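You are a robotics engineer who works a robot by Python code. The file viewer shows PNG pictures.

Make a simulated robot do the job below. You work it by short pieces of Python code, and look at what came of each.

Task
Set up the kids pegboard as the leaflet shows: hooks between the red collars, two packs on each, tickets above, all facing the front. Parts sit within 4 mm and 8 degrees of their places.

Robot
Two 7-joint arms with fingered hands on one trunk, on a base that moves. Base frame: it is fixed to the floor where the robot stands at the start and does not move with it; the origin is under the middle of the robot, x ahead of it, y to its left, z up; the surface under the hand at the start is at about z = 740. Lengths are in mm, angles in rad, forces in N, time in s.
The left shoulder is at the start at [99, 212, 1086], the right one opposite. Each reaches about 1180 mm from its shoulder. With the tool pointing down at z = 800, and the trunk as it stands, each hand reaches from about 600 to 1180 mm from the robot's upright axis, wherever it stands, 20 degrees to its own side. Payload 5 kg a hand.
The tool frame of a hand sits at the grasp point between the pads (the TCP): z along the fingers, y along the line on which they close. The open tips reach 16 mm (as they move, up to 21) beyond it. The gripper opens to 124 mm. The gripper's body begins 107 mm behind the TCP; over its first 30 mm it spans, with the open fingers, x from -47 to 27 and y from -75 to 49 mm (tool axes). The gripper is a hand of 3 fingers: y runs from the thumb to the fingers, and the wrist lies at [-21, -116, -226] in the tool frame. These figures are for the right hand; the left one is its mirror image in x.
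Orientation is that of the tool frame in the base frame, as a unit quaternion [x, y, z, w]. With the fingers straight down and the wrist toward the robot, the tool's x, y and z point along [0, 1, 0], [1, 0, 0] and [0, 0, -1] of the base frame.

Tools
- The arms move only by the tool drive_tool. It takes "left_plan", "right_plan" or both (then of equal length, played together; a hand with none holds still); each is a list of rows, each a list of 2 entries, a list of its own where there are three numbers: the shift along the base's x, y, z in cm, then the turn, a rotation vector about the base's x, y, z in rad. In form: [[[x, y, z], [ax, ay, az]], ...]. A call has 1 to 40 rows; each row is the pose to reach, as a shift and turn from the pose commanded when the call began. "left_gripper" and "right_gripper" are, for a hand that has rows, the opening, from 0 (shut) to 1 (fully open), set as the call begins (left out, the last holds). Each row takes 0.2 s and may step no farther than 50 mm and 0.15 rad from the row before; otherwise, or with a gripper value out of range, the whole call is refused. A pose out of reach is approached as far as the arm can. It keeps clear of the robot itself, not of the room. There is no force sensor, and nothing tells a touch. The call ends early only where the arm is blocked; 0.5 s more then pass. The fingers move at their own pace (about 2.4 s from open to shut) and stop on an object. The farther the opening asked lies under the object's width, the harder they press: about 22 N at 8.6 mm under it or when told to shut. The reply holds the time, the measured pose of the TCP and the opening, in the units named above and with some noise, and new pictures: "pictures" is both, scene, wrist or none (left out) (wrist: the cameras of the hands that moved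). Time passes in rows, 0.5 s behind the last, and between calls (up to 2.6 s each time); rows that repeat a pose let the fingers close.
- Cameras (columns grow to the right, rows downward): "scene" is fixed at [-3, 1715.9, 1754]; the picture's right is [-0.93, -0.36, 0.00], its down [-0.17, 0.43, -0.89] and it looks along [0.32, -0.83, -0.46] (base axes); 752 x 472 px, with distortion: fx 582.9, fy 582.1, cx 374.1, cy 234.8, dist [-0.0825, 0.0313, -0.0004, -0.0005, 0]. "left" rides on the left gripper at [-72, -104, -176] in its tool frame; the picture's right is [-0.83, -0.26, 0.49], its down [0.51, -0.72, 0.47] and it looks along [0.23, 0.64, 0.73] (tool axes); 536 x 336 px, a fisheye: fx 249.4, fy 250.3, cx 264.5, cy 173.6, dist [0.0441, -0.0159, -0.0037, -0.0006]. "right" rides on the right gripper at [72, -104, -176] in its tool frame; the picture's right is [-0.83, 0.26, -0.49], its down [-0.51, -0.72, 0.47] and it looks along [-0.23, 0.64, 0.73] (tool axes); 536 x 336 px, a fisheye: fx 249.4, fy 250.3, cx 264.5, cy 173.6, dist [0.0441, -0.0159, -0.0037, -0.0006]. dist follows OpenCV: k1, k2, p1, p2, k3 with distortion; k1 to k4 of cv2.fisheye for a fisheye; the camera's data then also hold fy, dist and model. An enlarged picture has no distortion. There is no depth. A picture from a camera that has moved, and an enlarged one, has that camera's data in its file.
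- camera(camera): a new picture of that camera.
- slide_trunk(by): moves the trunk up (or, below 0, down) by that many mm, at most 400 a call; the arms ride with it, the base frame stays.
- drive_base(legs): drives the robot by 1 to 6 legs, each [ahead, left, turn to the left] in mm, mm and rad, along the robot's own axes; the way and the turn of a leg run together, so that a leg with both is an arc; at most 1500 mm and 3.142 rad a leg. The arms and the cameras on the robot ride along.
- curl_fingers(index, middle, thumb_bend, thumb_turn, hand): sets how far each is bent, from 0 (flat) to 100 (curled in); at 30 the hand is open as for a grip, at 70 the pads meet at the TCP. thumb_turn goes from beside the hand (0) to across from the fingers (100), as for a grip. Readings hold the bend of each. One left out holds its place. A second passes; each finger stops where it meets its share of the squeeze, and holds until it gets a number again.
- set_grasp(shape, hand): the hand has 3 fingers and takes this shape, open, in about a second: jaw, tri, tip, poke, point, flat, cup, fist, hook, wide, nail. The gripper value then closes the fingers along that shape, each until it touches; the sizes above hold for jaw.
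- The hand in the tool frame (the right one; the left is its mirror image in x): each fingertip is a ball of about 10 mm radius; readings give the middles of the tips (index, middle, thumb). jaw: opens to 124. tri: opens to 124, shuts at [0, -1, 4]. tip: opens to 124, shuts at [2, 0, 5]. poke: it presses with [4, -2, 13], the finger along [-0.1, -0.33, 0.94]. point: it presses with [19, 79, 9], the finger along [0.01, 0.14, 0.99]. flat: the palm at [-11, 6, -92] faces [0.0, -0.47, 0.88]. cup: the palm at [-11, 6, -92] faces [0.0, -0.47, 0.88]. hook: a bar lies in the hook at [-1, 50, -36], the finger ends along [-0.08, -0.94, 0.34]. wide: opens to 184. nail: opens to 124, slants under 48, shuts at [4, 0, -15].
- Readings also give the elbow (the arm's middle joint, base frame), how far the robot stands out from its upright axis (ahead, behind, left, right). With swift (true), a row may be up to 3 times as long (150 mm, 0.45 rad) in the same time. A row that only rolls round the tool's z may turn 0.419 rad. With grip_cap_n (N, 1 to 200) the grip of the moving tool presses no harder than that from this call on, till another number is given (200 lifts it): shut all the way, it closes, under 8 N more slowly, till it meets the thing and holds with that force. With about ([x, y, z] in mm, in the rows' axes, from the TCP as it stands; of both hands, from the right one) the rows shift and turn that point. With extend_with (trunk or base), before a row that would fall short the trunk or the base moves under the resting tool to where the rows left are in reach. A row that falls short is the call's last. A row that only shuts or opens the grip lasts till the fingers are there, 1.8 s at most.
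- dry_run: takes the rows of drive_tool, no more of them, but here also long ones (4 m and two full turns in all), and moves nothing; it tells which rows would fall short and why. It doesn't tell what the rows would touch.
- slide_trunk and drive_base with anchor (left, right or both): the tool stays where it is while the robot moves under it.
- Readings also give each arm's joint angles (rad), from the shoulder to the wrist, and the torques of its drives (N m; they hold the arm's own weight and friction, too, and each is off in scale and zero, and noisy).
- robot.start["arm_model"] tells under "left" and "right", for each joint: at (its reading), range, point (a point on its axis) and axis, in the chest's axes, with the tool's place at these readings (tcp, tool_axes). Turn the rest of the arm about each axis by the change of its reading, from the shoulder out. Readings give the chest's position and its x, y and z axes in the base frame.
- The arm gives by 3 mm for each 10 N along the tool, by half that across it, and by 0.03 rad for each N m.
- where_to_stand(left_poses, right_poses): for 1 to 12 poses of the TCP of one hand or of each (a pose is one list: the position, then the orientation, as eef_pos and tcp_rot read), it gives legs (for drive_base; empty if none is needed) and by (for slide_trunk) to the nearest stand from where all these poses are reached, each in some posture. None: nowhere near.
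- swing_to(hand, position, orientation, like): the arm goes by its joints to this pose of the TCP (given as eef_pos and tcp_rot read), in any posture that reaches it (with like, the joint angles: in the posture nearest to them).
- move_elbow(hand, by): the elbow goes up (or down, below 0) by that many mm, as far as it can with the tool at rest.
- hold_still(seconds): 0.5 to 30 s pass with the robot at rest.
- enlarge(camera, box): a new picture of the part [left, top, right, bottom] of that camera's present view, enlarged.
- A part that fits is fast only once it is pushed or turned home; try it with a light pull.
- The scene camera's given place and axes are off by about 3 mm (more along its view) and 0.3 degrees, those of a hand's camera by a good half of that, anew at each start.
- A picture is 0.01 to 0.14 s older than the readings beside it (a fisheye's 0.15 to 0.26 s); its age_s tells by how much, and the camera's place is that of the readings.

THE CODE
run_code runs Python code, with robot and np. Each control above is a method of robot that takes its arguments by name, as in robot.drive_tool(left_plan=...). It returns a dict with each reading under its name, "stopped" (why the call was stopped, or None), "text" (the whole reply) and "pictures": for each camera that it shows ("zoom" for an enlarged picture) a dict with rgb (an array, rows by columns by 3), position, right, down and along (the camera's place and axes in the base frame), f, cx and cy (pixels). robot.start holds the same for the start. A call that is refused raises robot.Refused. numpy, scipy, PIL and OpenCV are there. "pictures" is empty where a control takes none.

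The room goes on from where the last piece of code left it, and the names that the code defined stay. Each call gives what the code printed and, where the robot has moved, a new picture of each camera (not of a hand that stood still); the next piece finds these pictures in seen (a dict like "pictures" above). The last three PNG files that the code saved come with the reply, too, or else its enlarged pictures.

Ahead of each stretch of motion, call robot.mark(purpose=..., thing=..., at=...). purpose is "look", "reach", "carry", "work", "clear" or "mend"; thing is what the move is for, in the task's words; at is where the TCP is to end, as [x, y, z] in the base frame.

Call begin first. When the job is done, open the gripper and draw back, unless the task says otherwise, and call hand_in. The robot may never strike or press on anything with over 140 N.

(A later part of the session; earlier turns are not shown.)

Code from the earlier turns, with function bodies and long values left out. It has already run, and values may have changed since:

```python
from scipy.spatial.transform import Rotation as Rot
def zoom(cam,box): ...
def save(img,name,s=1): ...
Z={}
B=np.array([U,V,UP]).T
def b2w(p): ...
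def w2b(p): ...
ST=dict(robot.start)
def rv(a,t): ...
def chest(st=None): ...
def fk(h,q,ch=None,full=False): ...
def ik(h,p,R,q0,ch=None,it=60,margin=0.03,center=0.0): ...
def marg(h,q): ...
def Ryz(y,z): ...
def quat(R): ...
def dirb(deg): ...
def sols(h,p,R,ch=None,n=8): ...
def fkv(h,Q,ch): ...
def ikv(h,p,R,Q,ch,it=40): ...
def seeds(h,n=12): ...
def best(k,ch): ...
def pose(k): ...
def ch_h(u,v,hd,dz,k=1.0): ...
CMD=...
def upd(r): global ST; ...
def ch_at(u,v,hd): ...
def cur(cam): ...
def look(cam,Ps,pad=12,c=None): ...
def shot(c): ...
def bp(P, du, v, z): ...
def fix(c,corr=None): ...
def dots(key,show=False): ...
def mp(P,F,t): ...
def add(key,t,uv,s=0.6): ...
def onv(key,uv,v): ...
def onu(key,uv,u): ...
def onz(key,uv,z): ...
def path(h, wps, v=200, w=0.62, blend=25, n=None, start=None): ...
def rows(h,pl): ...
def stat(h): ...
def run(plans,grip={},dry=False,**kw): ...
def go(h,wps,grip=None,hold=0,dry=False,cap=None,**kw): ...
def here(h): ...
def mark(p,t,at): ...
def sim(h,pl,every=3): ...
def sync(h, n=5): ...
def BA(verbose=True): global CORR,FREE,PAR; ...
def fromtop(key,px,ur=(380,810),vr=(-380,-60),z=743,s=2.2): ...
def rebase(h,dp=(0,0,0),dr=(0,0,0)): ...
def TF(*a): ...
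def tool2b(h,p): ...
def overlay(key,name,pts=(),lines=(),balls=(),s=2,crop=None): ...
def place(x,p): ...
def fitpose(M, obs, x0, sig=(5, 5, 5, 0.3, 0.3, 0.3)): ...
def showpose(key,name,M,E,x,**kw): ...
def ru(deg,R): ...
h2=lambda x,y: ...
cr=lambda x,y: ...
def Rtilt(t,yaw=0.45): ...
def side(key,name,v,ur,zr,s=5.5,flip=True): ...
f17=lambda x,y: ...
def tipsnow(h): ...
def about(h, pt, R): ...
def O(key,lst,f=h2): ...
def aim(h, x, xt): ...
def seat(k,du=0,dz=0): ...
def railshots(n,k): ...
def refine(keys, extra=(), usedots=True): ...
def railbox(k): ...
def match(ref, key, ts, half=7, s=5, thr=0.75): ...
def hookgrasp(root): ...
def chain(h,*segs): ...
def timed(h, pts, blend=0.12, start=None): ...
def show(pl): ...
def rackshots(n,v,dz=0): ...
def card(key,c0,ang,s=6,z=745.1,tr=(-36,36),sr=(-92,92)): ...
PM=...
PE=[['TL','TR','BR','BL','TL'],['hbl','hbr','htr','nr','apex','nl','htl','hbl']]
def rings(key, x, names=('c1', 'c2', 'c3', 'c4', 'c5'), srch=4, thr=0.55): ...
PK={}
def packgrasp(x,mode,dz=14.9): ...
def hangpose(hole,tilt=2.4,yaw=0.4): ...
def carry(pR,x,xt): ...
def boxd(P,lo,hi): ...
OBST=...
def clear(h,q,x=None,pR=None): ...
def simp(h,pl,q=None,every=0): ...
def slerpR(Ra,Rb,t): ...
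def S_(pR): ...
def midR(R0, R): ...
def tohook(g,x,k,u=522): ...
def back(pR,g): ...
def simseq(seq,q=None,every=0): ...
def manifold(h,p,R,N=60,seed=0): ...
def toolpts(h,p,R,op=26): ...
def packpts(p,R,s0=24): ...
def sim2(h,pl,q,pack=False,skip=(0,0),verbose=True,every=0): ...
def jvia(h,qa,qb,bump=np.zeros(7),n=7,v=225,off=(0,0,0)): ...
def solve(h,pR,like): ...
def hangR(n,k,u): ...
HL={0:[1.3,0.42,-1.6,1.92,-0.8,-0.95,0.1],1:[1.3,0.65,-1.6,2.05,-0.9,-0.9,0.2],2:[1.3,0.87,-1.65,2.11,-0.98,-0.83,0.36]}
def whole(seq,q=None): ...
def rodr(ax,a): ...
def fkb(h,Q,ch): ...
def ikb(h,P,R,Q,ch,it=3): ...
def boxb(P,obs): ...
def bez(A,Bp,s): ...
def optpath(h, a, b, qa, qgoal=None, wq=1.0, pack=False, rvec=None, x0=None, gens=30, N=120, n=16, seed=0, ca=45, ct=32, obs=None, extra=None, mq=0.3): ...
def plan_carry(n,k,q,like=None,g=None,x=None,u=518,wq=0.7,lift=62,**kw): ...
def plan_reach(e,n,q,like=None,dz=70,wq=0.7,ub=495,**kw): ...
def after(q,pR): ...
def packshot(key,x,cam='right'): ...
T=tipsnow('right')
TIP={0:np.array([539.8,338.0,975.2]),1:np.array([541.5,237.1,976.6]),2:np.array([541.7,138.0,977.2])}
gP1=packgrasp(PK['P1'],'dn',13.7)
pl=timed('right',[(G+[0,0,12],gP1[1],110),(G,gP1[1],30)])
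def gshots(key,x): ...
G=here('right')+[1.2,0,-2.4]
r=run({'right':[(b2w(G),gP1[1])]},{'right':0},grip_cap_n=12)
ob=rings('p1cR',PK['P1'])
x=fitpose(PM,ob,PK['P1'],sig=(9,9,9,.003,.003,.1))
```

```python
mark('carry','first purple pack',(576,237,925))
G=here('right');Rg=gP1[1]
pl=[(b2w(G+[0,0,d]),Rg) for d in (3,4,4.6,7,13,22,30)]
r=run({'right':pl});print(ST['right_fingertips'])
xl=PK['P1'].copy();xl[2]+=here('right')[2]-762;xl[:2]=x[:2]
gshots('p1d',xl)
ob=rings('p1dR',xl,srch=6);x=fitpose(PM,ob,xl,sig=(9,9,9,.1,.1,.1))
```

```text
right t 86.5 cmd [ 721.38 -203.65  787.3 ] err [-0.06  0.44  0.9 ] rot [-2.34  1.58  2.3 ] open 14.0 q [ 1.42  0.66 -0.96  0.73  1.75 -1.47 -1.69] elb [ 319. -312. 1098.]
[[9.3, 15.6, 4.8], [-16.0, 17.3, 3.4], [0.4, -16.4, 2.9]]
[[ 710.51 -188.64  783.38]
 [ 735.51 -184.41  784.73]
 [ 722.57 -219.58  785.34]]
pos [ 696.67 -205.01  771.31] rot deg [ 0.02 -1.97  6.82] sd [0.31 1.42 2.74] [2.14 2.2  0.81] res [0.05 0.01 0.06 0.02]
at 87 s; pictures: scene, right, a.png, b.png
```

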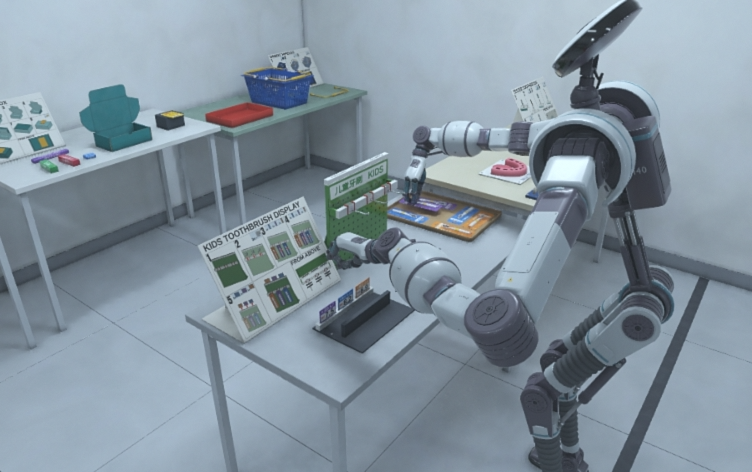

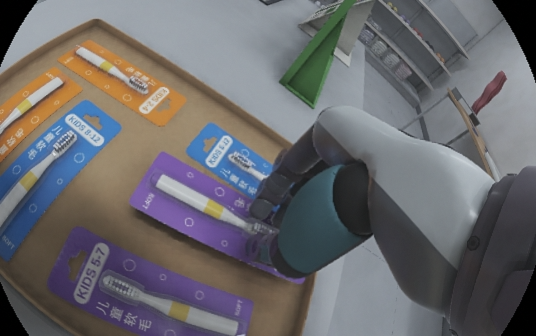

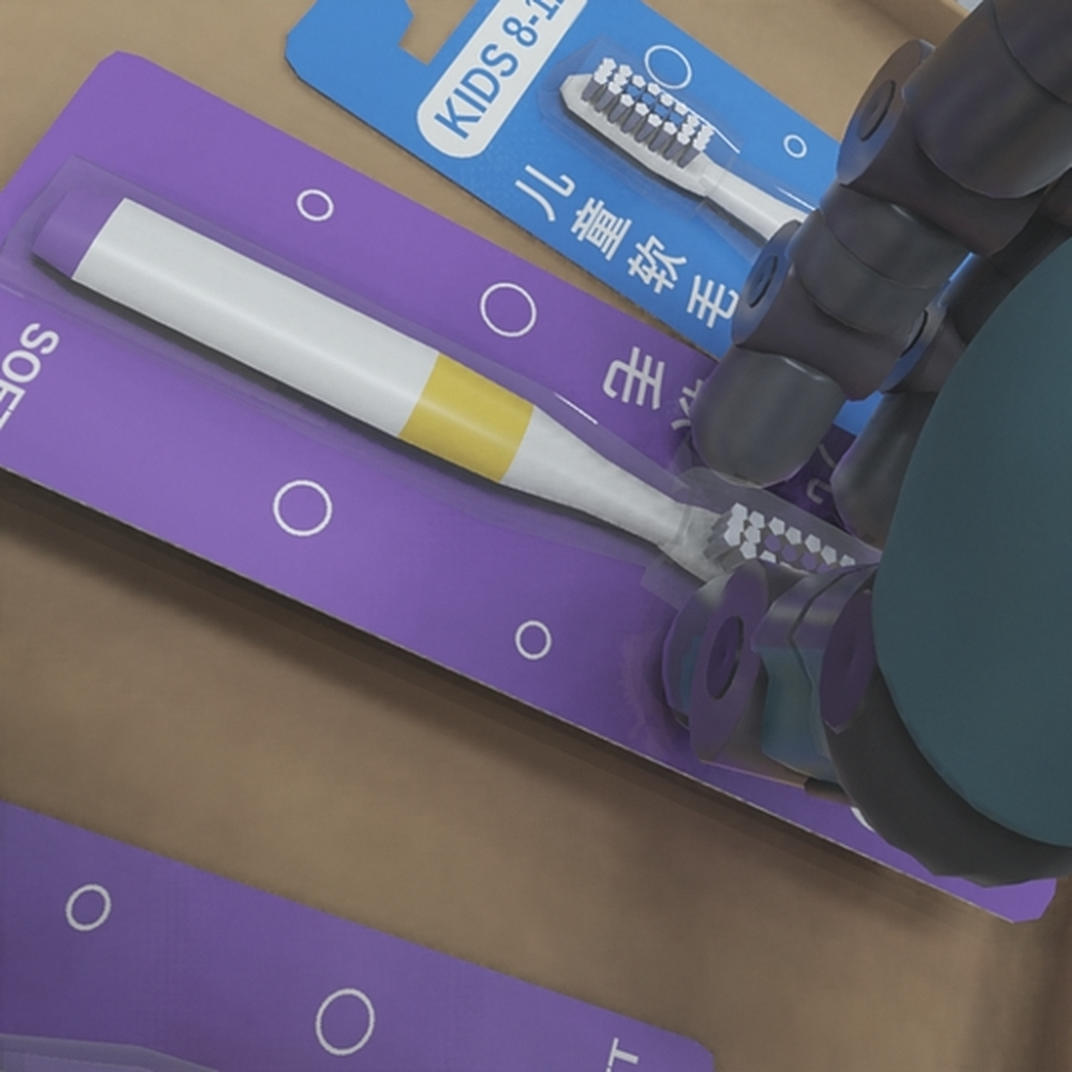

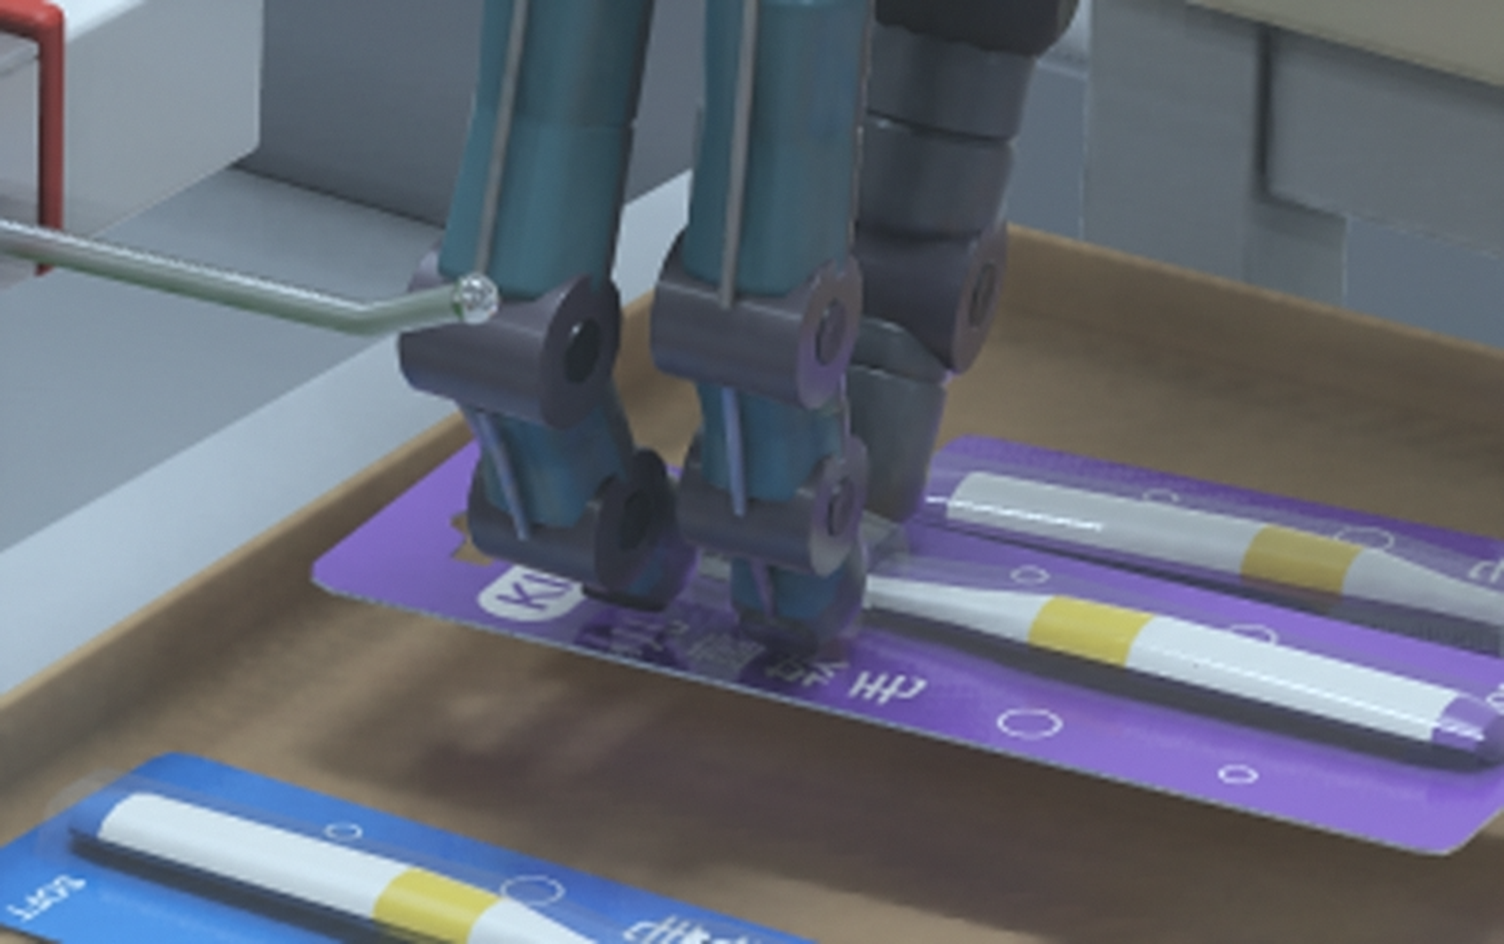

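```python
ob=rings('p1dR',x)+rings('p1dS',x,thr=0.45,srch=3);print([(o[0],o[1]) for o in ob]);x=fitpose(PM,ob,x,sig=(9,9,9,.1,.1,.1))
def inhand(x,h='right'):
    p,R=CMD[h];Rb=B.T@R;print('in hand: hole',Rb.T@(place(x,PM['hole'])-w2b(p)),'rot',np.degrees((Rot.from_matrix(Rb.T)*Rot.from_rotvec(x[3:])*Rot.from_euler('y',180,degrees=True).inv()).as_rotvec()))
inhand(x)
def plan_carry2(k,x,u=519,lift=30,wq=0.7,like=None,**kw):
    q=np.array(ST['right_joint angles']);g=(here('right'),CMD['right'][1]);pR=carry(g,x,hangpose([u,TIP[k][1],TIP[k][2]]))
    a=(g[0]+[0,0,lift],g[1]);b=(pR[0]+[-18,-8,0],pR[1])
    qa=solve('right',a,q);qb=solve('right',b,HL[k] if like is None else like)
    pts=([(g[0]+[0,0,15],g[1],50)] if lift>40 else [])+[(a[0],a[1],150)]+optpath('right',a,b,qa,qb,wq,pack=True,**kw)+[(pR[0]+[-3,0,0],pR[1],90),(pR[0],pR[1],20)]
    pl=timed('right',pts);sim2('right',pl,q,True,skip=(3,4));show(pl);return pl,pR
OB0=[v for k,v in OBST.items() if k!='packs']
pl,pR=plan_carry2(1,x,obs=OB0)
r=run({'right':list(pl)},dry=True)
```

```text
[('p1dR', 'c2'), ('p1dR', 'c3'), ('p1dR', 'c4'), ('p1dR', 'c5'), ('p1dS', 'c2'), ('p1dS', 'c3')]
pos [ 696.39 -205.58  771.78] rot deg [ 0.1  -1.43  6.85] sd [0.29 0.41 0.63] [1.45 2.1  0.66] res [0.38 0.26 0.29 0.38 0.77 0.82]
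in hand: hole [-45.2    2.04  13.75] rot [-0.03 -1.44 -1.24]
  cost 7.6 margin 0.27 arm 45 tool 32 x [ 0.7  -0.79  0.77 -1.58  0.7  -0.65 -0.49  0.55  0.04 -0.56  0.09 -0.79]
n 21 err 0.0 margin 0.27 dq 0.22 | arm 37 hand-packs r8 | tool -1 fing-packs r9 q [ 1.14  0.67 -1.51  2.12 -0.87 -0.89  0.1 ] elb [ 242. -320.  995.]
21 rows [(721, -203, 801), (718, -196, 823), (709, -177, 843), (693, -151, 858), (671, -121, 868), (646, -88, 874), (620, -55, 877), (595, -21, 878), (569, 13, 879), (545, 47, 880), (523, 80, 881), (504, 112, 883), (490, 141, 887), (480, 166, 893), (476, 187, 901), (477, 204, 910), (482, 217, 920), (490, 227, 929), (501, 234, 931), (505, 236, 931), (506, 236, 931)]
21 rows: every row is in reach
right fingertips at the last pose, as now bent (base frame): [[561.0, 99.0, 923.0], [560.0, 101.0, 948.0], [550.0, 67.0, 931.0]]
at 87 s; pictures: scene
```

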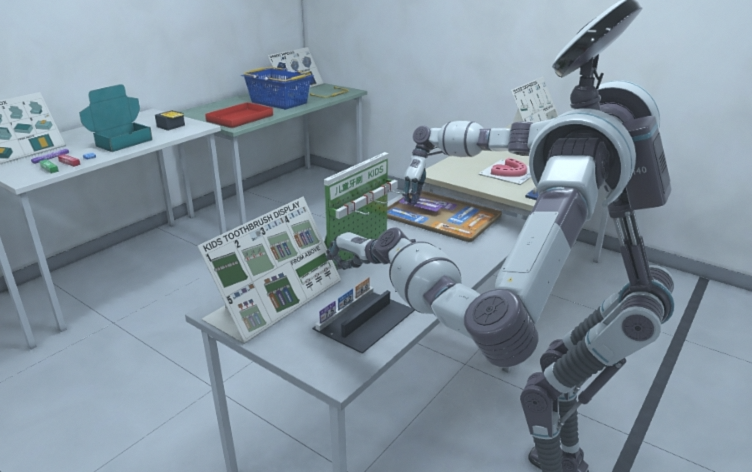

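```python
g0=(here('right'),CMD['right'][1]);x0=x.copy()
def held():
    # pack pose now, from its last measured pose in the hand
    D=Rot.from_matrix(B.T@CMD['right'][1]@g0[1].T@B);return np.r_[here('right')+D.apply(x0[:3]-g0[0]),(D*Rot.from_rotvec(x0[3:])).as_rotvec()]
r=run({'right':pl+[pl[-1]]});print(ST['right_fingertips'])
def hshots(key,k,x=None):
    x=held() if x is None else x;P=[place(x,(s,t,0)) for s in(-60,88) for t in(-32,32)]
    Z[key+'R']=look('right',P,4)
    Z[key+'S']=look('scene',[place(x,(s,t,0)) for s in(20,88) for t in(-32,32)]+[TIP[k],TIP[k]+[70,0,0]],2)
    Z[key+'L']=look('left',[place(x,(s,t,0)) for s in(20,88) for t in(-32,32)]+[TIP[k],TIP[k]+[70,0,0]],5)
    for c,n in zip('RSL','abc'): showpose(key+c,n+'.png',PM,PE,x,balls=[(TIP[k],2.8)])
hshots('p1e',1)
```

```text
right t 91.0 cmd [506.02 235.95 931.14] err [-0.07  0.25  0.16] rot [0.26 2.72 2.27] open 15.2 q [ 1.11  0.67 -1.47  2.13 -0.86 -0.87  0.07] elb [ 234. -320.  988.]
[[7.8, 16.5, 3.5], [-15.6, 16.3, 3.9], [0.4, -16.4, 2.9]]
at 91 s; pictures: scene, right, a.png, b.png, c.png
```

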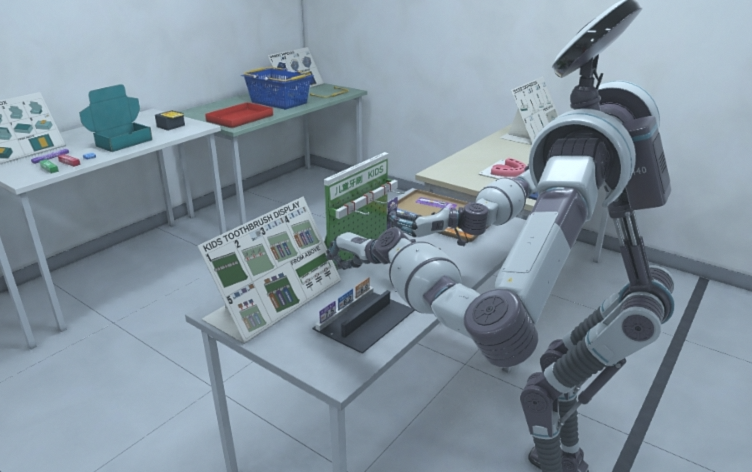

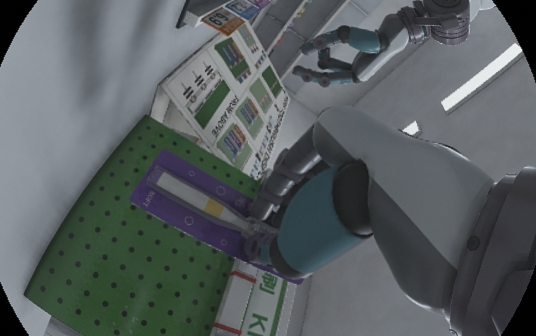

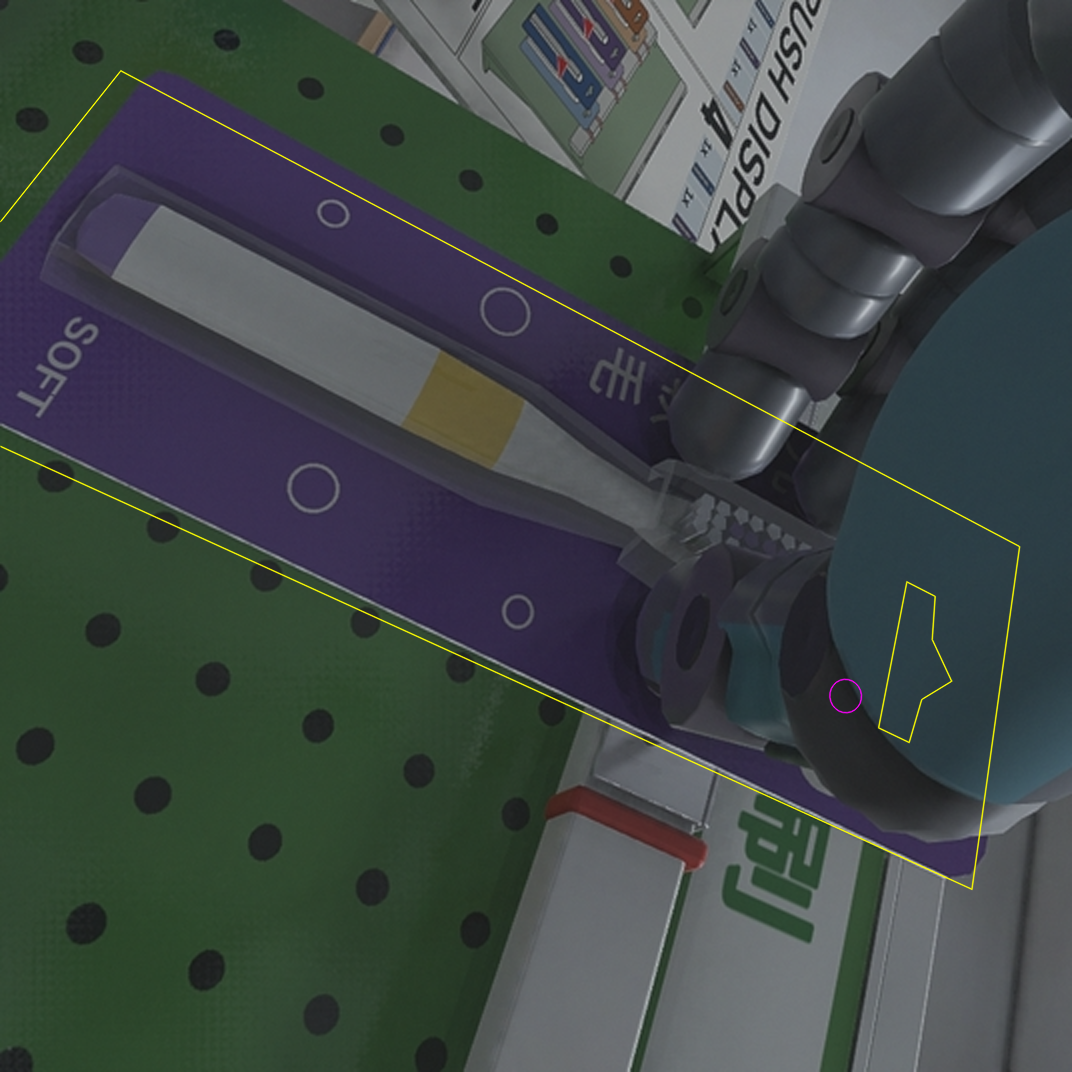

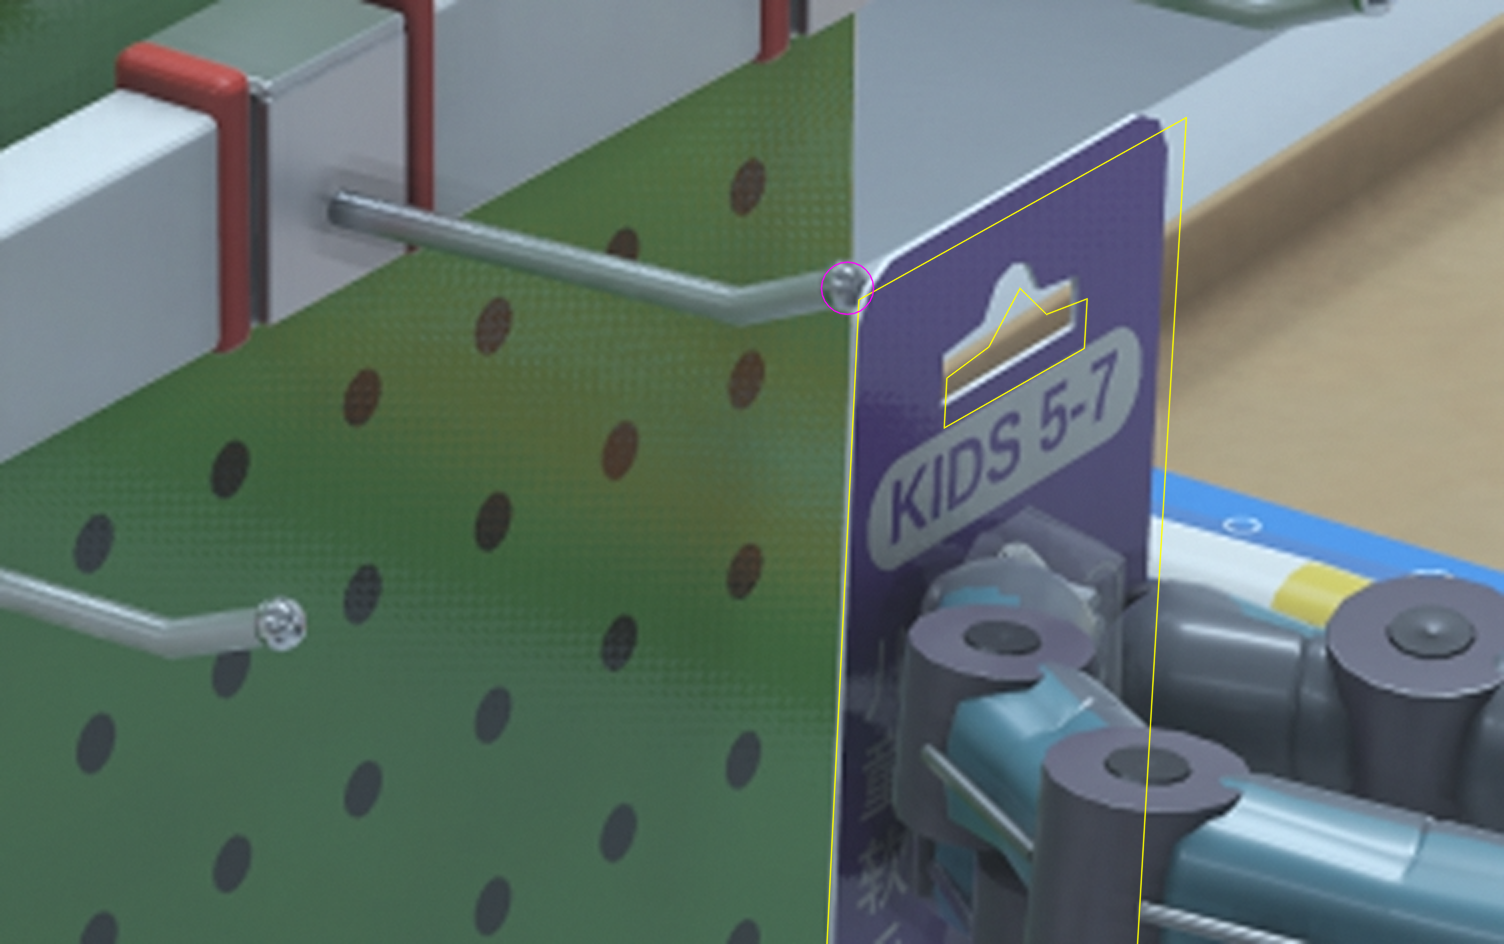

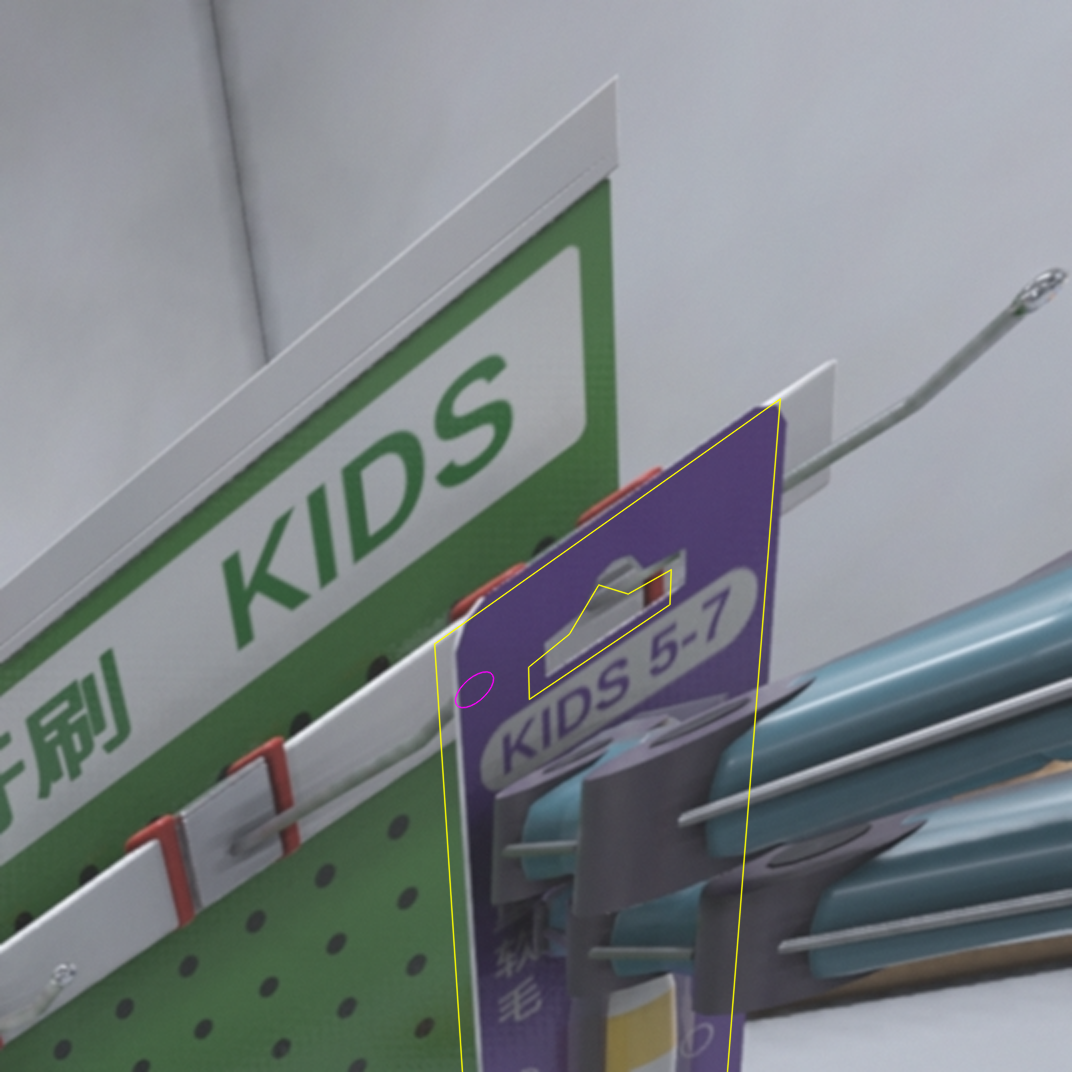

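```python
refine('p1eR');refine('p1eL')
x=held();LE=('TL','BL');RE=('TR','BR');TE=('TL','TR')
ob=rings('p1eR',x,srch=5)+O('p1eS',[('hbl',(943,407)),('hbr',(1074,331)),('htl',(944,355)),('htr',(1075,279)),('apex',(1020,262)),(LE,(859,330)),(LE,(839,800)),(RE,(1165,170)),(RE,(1150,550))])+O('p1eL',[('hbl',(548,677)),('hbr',(684,583)),('htl',(545,643)),('htr',(685,550)),('apex',(622,555)),(LE,(458,670)),(LE,(480,1060)),(RE,(785,440)),(RE,(745,1040))])
x=fitpose(PM,ob,x,sig=(9,9,9,.1,.1,.1));inhand(x)
def hrep(x,k):
    Rm=Rot.from_rotvec(x[3:]).as_matrix();print('hole',place(x,PM['hole']),'hang',place(x,PM['hang']),'tip',TIP[k],'tilt %.1f roll %.1f yaw %.1f'%(np.degrees(np.arcsin(-Rm[0,0])),np.degrees(np.arcsin(Rm[1,0])),np.degrees(np.arcsin(-Rm[0,1]))))
hrep(x,1)
for c,n in zip('RSL','abc'): showpose('p1e'+c,n+'.png',PM,PE,x,balls=[(TIP[1],2.8)])
```

```text
['p1eR'] 14 corr [ 1.35  1.55 -1.55] [-2.11  0.37 -2.31] rms 0.09 []
['p1eL'] 12 corr [ 2.12  1.34 -0.05] [0.26 0.26 0.8 ] rms 0.11 []
pos [521.7  235.96 907.34] rot deg [  2.73 -90.57   0.78] sd [0.31 0.27 0.19] [0.47 0.34 0.52] res [0.41 0.38 0.07 0.52 0.51 0.78 0.57 0.86 0.4  0.3  0.7  0.82 0.68 0.88 0.45 0.39 0.52 1.35 0.64 0.1  0.38 0.29]
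in hand: hole [-46.25  -0.62  15.76] rot [-1.83  0.39  0.01]
hole [521.   234.43 977.62] hang [520.96 234.34 981.62] tip [541.5 237.1 976.6] tilt 0.6 roll -1.2 yaw 2.2
at 91 s; pictures: a.png, b.png, c.png
```

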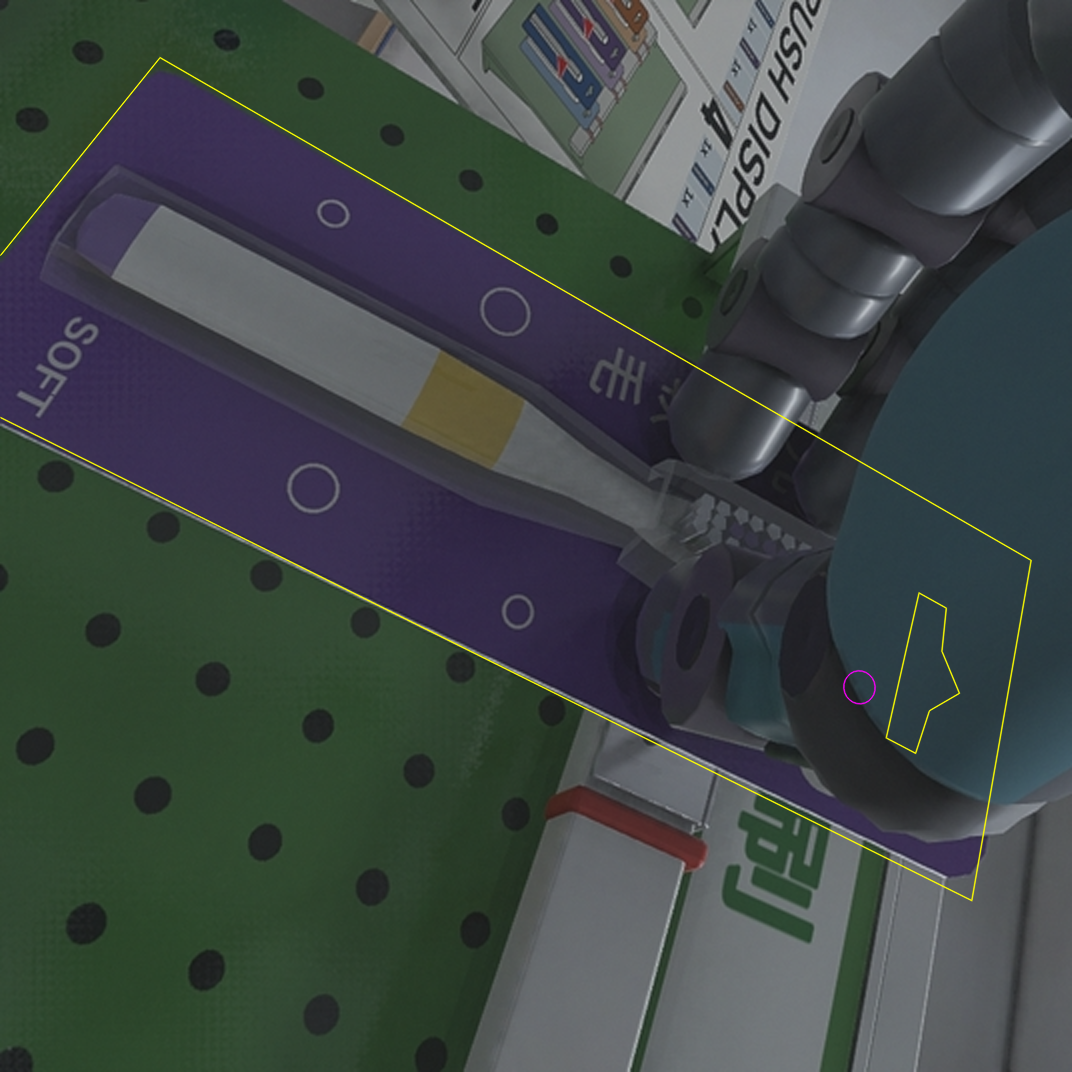

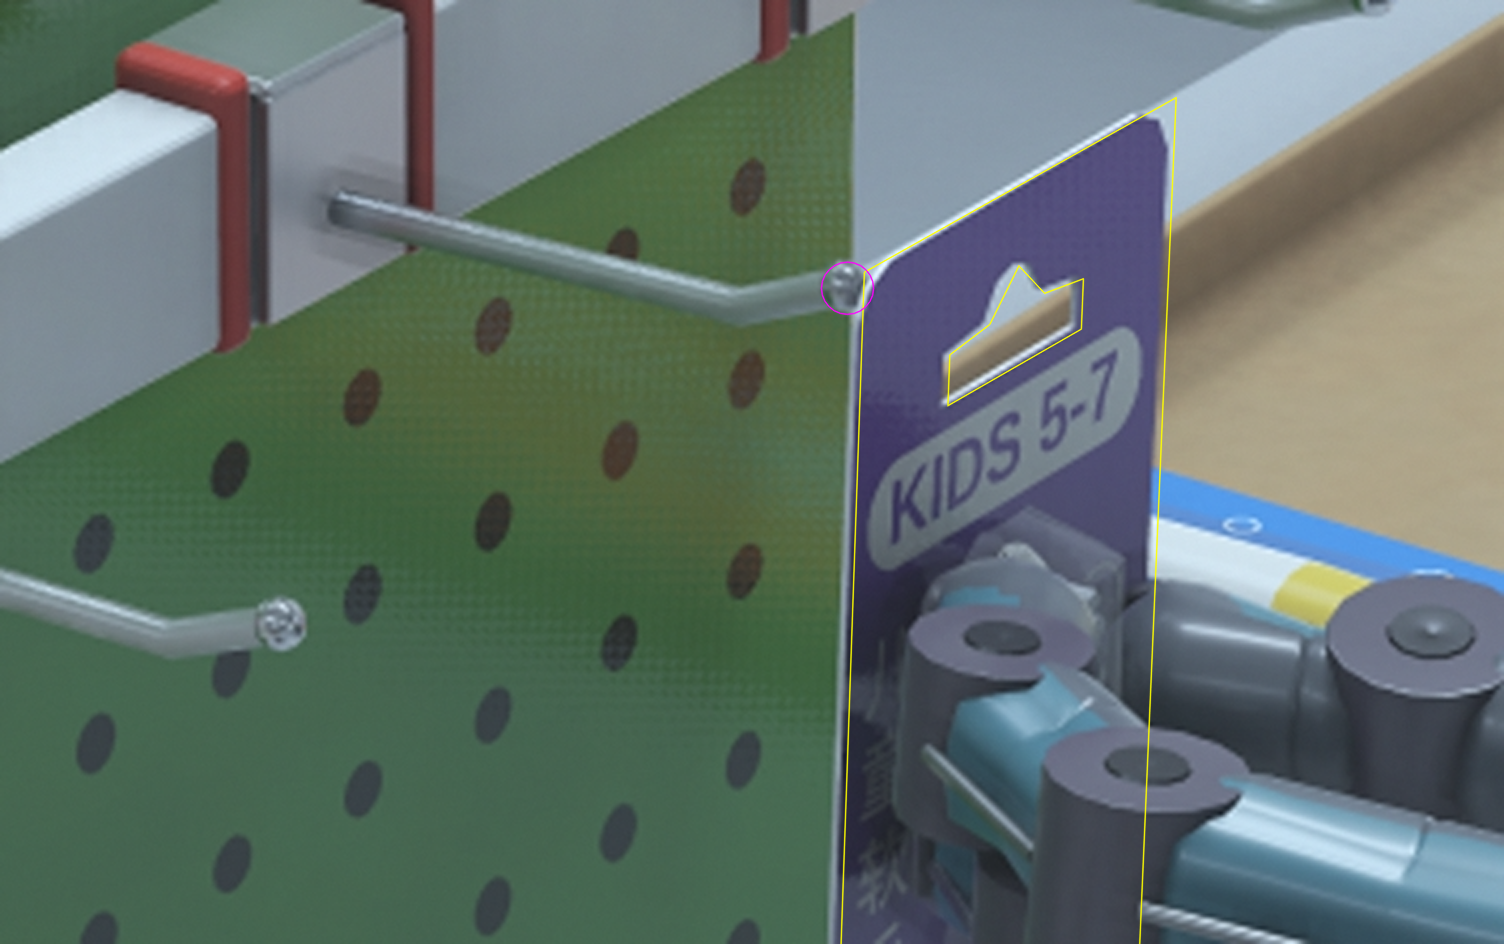

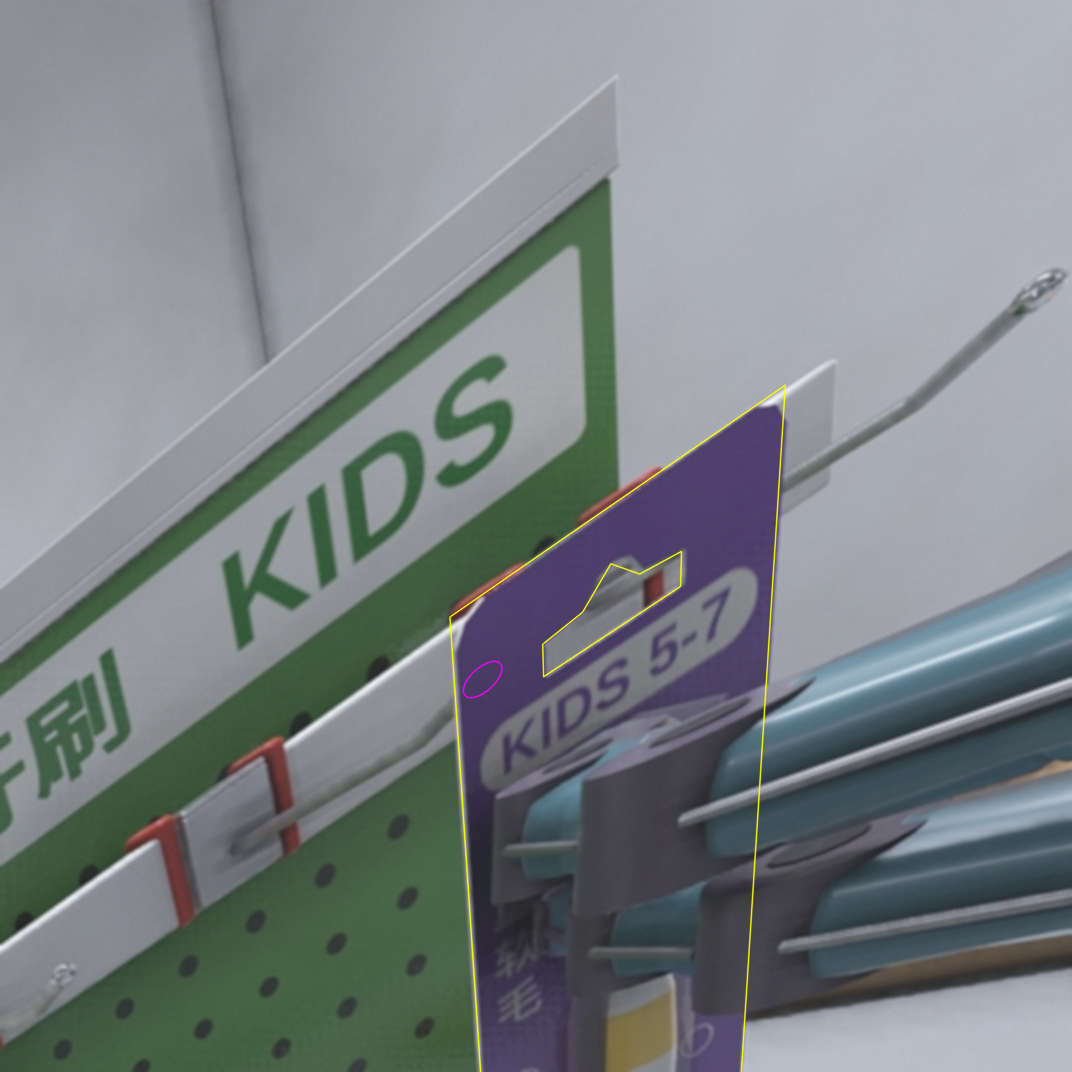

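```python
g0=(here('right'),CMD['right'][1]);x0=x.copy()
def hp(u,v,z,tilt=2.4): return carry(g0,x0,hangpose([u,v,z],tilt))
k=1;t=TIP[k]
A=hp(t[0]-9,t[1],t[2]+0.4);B_=hp(t[0]+1,t[1],t[2]+0.4);C=hp(t[0]+7,t[1]+0.1,t[2]-2.2)
pl=timed('right',[(A[0],A[1],30),(B_[0],B_[1],25),(C[0],C[1],25)],blend=0.08);show(pl)
r=run({'right':pl})
hshots('p1f',1)
```

```text
7 rows [(509, 237, 931), (515, 237, 930), (520, 238, 930), (525, 238, 930), (530, 238, 930), (534, 238, 928), (535, 238, 927)]
right t 92.7 cmd [535.03 238.22 927.44] err [-1.07  0.13 -0.94] rot [ 0.18  3.03 -0.34] open 15.2 q [ 1.13  0.64 -1.47  2.06 -0.87 -0.87  0.07] elb [ 244. -308.  989.]
at 93 s; pictures: scene, right, a.png, b.png, c.png
```

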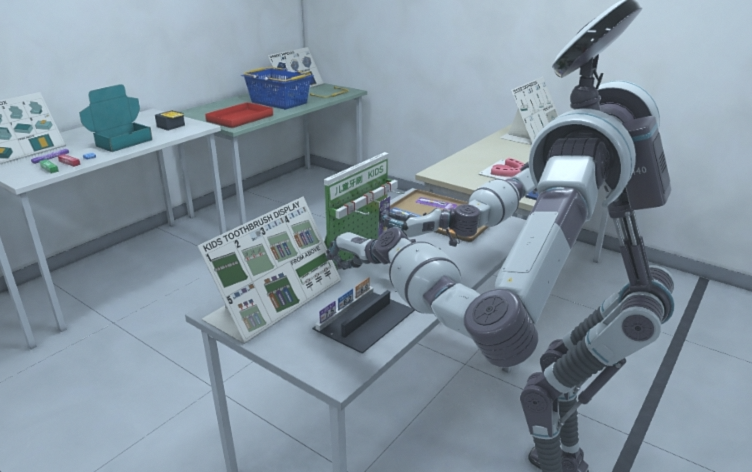

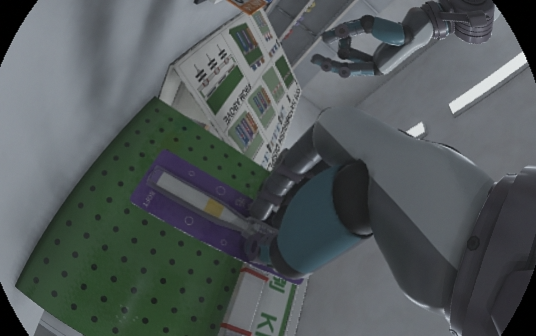

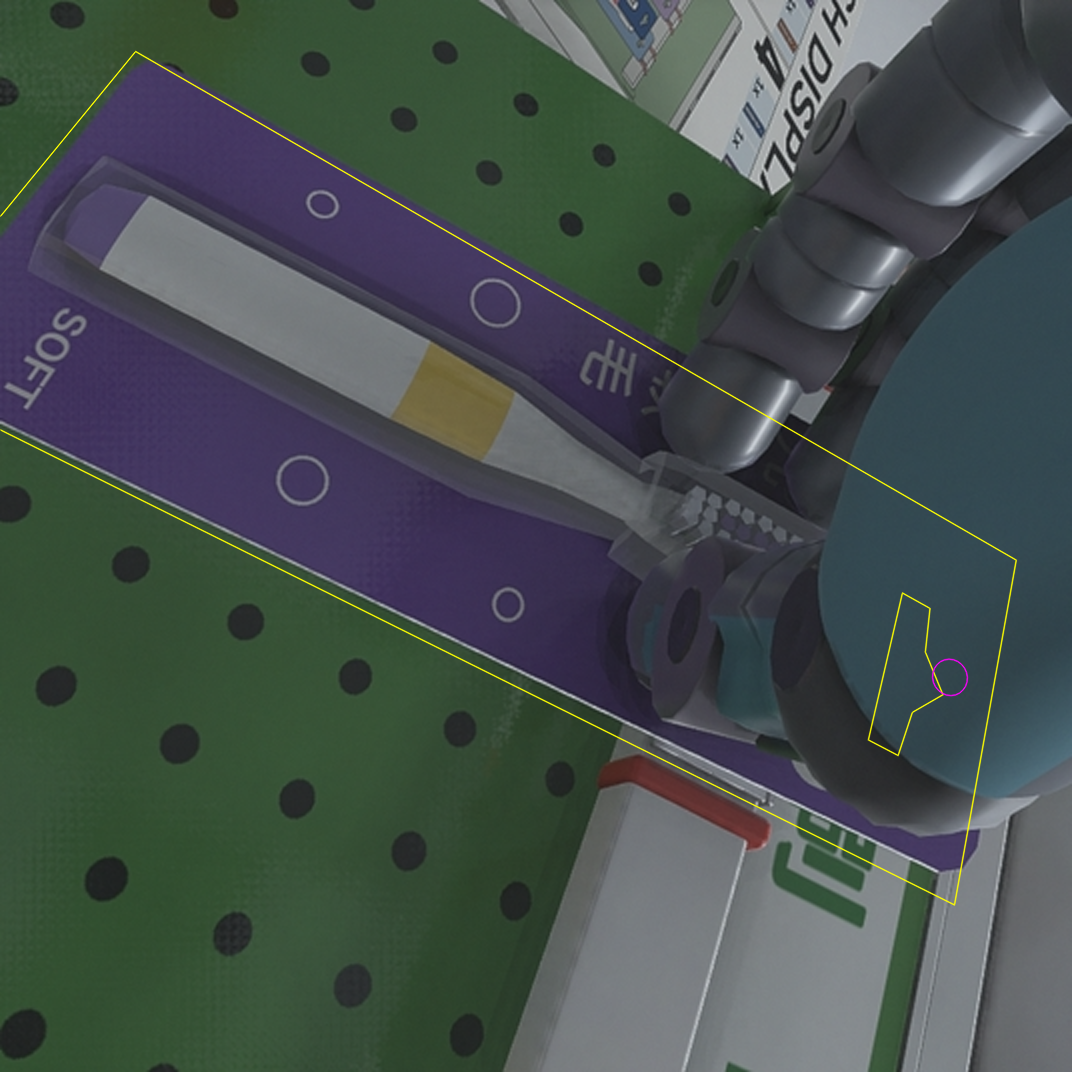

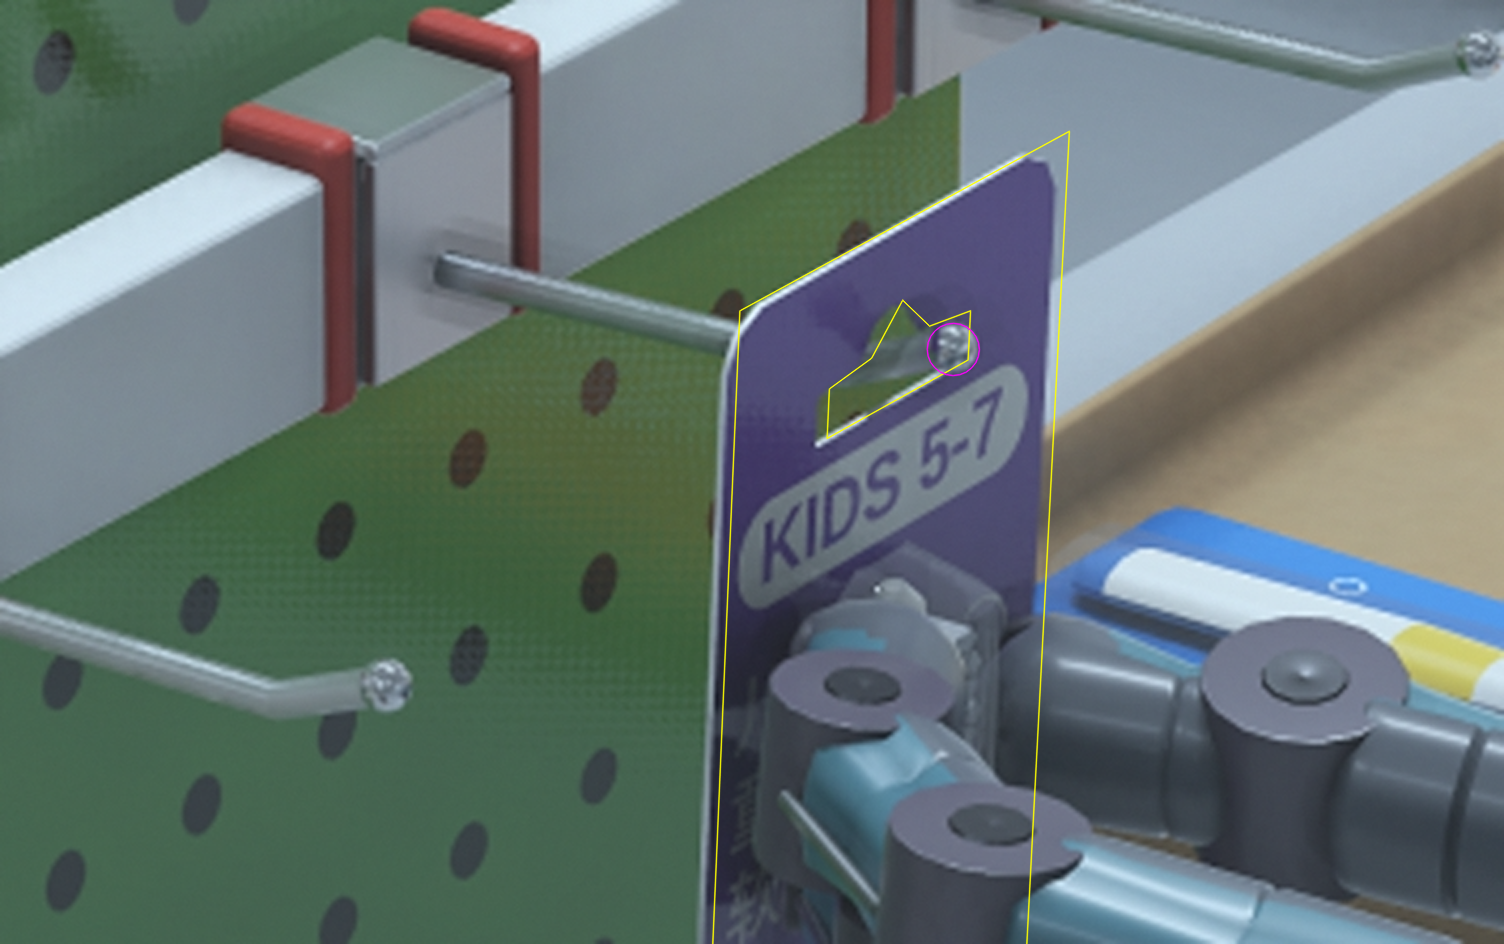

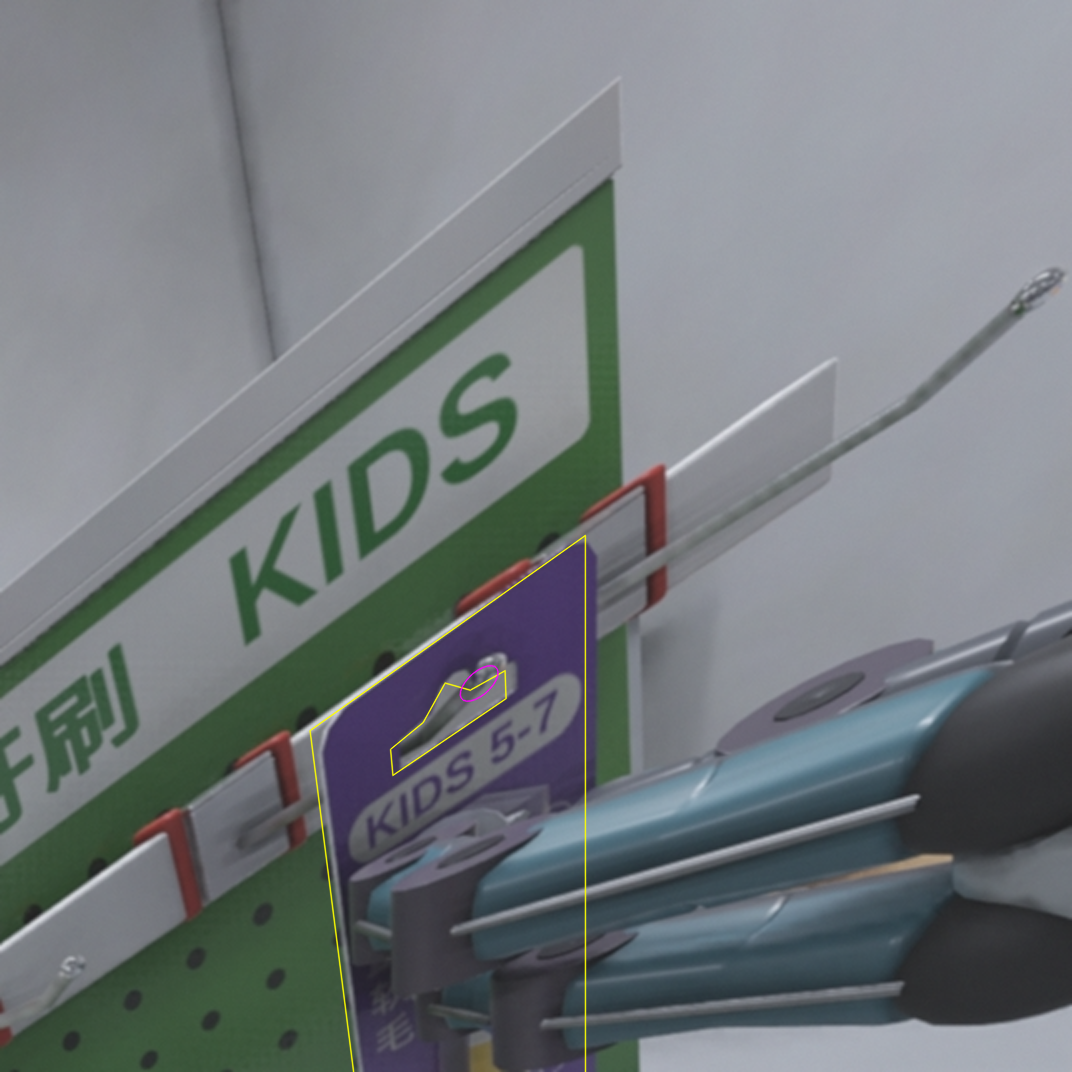

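```python
ROOT={0:np.array([608.8,337.7,969.0]),1:np.array([609.5,237.8,969.1]),2:np.array([610.2,137.8,969.2])}
def rodat(k,u):
    t=TIP[k];bend=np.array([t[0]+14.3,t[1]+(ROOT[k][1]-t[1])*0.21,t[2]-6.0]);f=(u-bend[0])/(ROOT[k][0]-bend[0]);return bend+(ROOT[k]-bend)*f
UF=lambda k,l:(591.5,573.6)[l]+0.7*k-0.6
uf=UF(1,0)-0.3;ra=rodat(1,556);rb=rodat(1,uf);print(ra,rb)
C=hp(ra[0],ra[1]-0.4,ra[2]+1.0);D=hp(uf-3,rb[1]-0.4,rb[2]+0.3);E=hp(uf,rb[1]-0.4,rb[2]-2.2)
pl=timed('right',[(C[0],C[1],30),(D[0],D[1],55),(E[0],E[1],12)],blend=0.08);show(pl)
r=run({'right':pl+[pl[-1]]})
def wideL(key):
    Z[key]=look('left',[[535,v,z] for v in (130,345) for z in (965,990)]+[[630,130,990],[630,350,990],[655,380,860]],6);refine(key)
wideL('p1gW');hshots('p1g',1)
```

```text
[556.   237.25 970.59] [591.3  237.61 969.61]
8 rows [(538, 238, 926), (544, 238, 925), (553, 238, 924), (562, 238, 924), (572, 238, 923), (576, 238, 922), (577, 238, 921), (578, 238, 920)]
right t 94.8 cmd [577.83 238.23 920.45] err [ 0.56 -0.02 -0.85] rot [ 0.18  3.03 -0.34] open 15.2 q [ 1.16  0.63 -1.45  1.97 -0.87 -0.8   0.12] elb [ 255. -301.  995.]
['p1gW'] 33 corr [ 0.37  0.43 -0.2 ] [ 0.63 -0.16  1.91] rms 0.12 []
at 95 s; pictures: scene, right, a.png, b.png, c.png
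```

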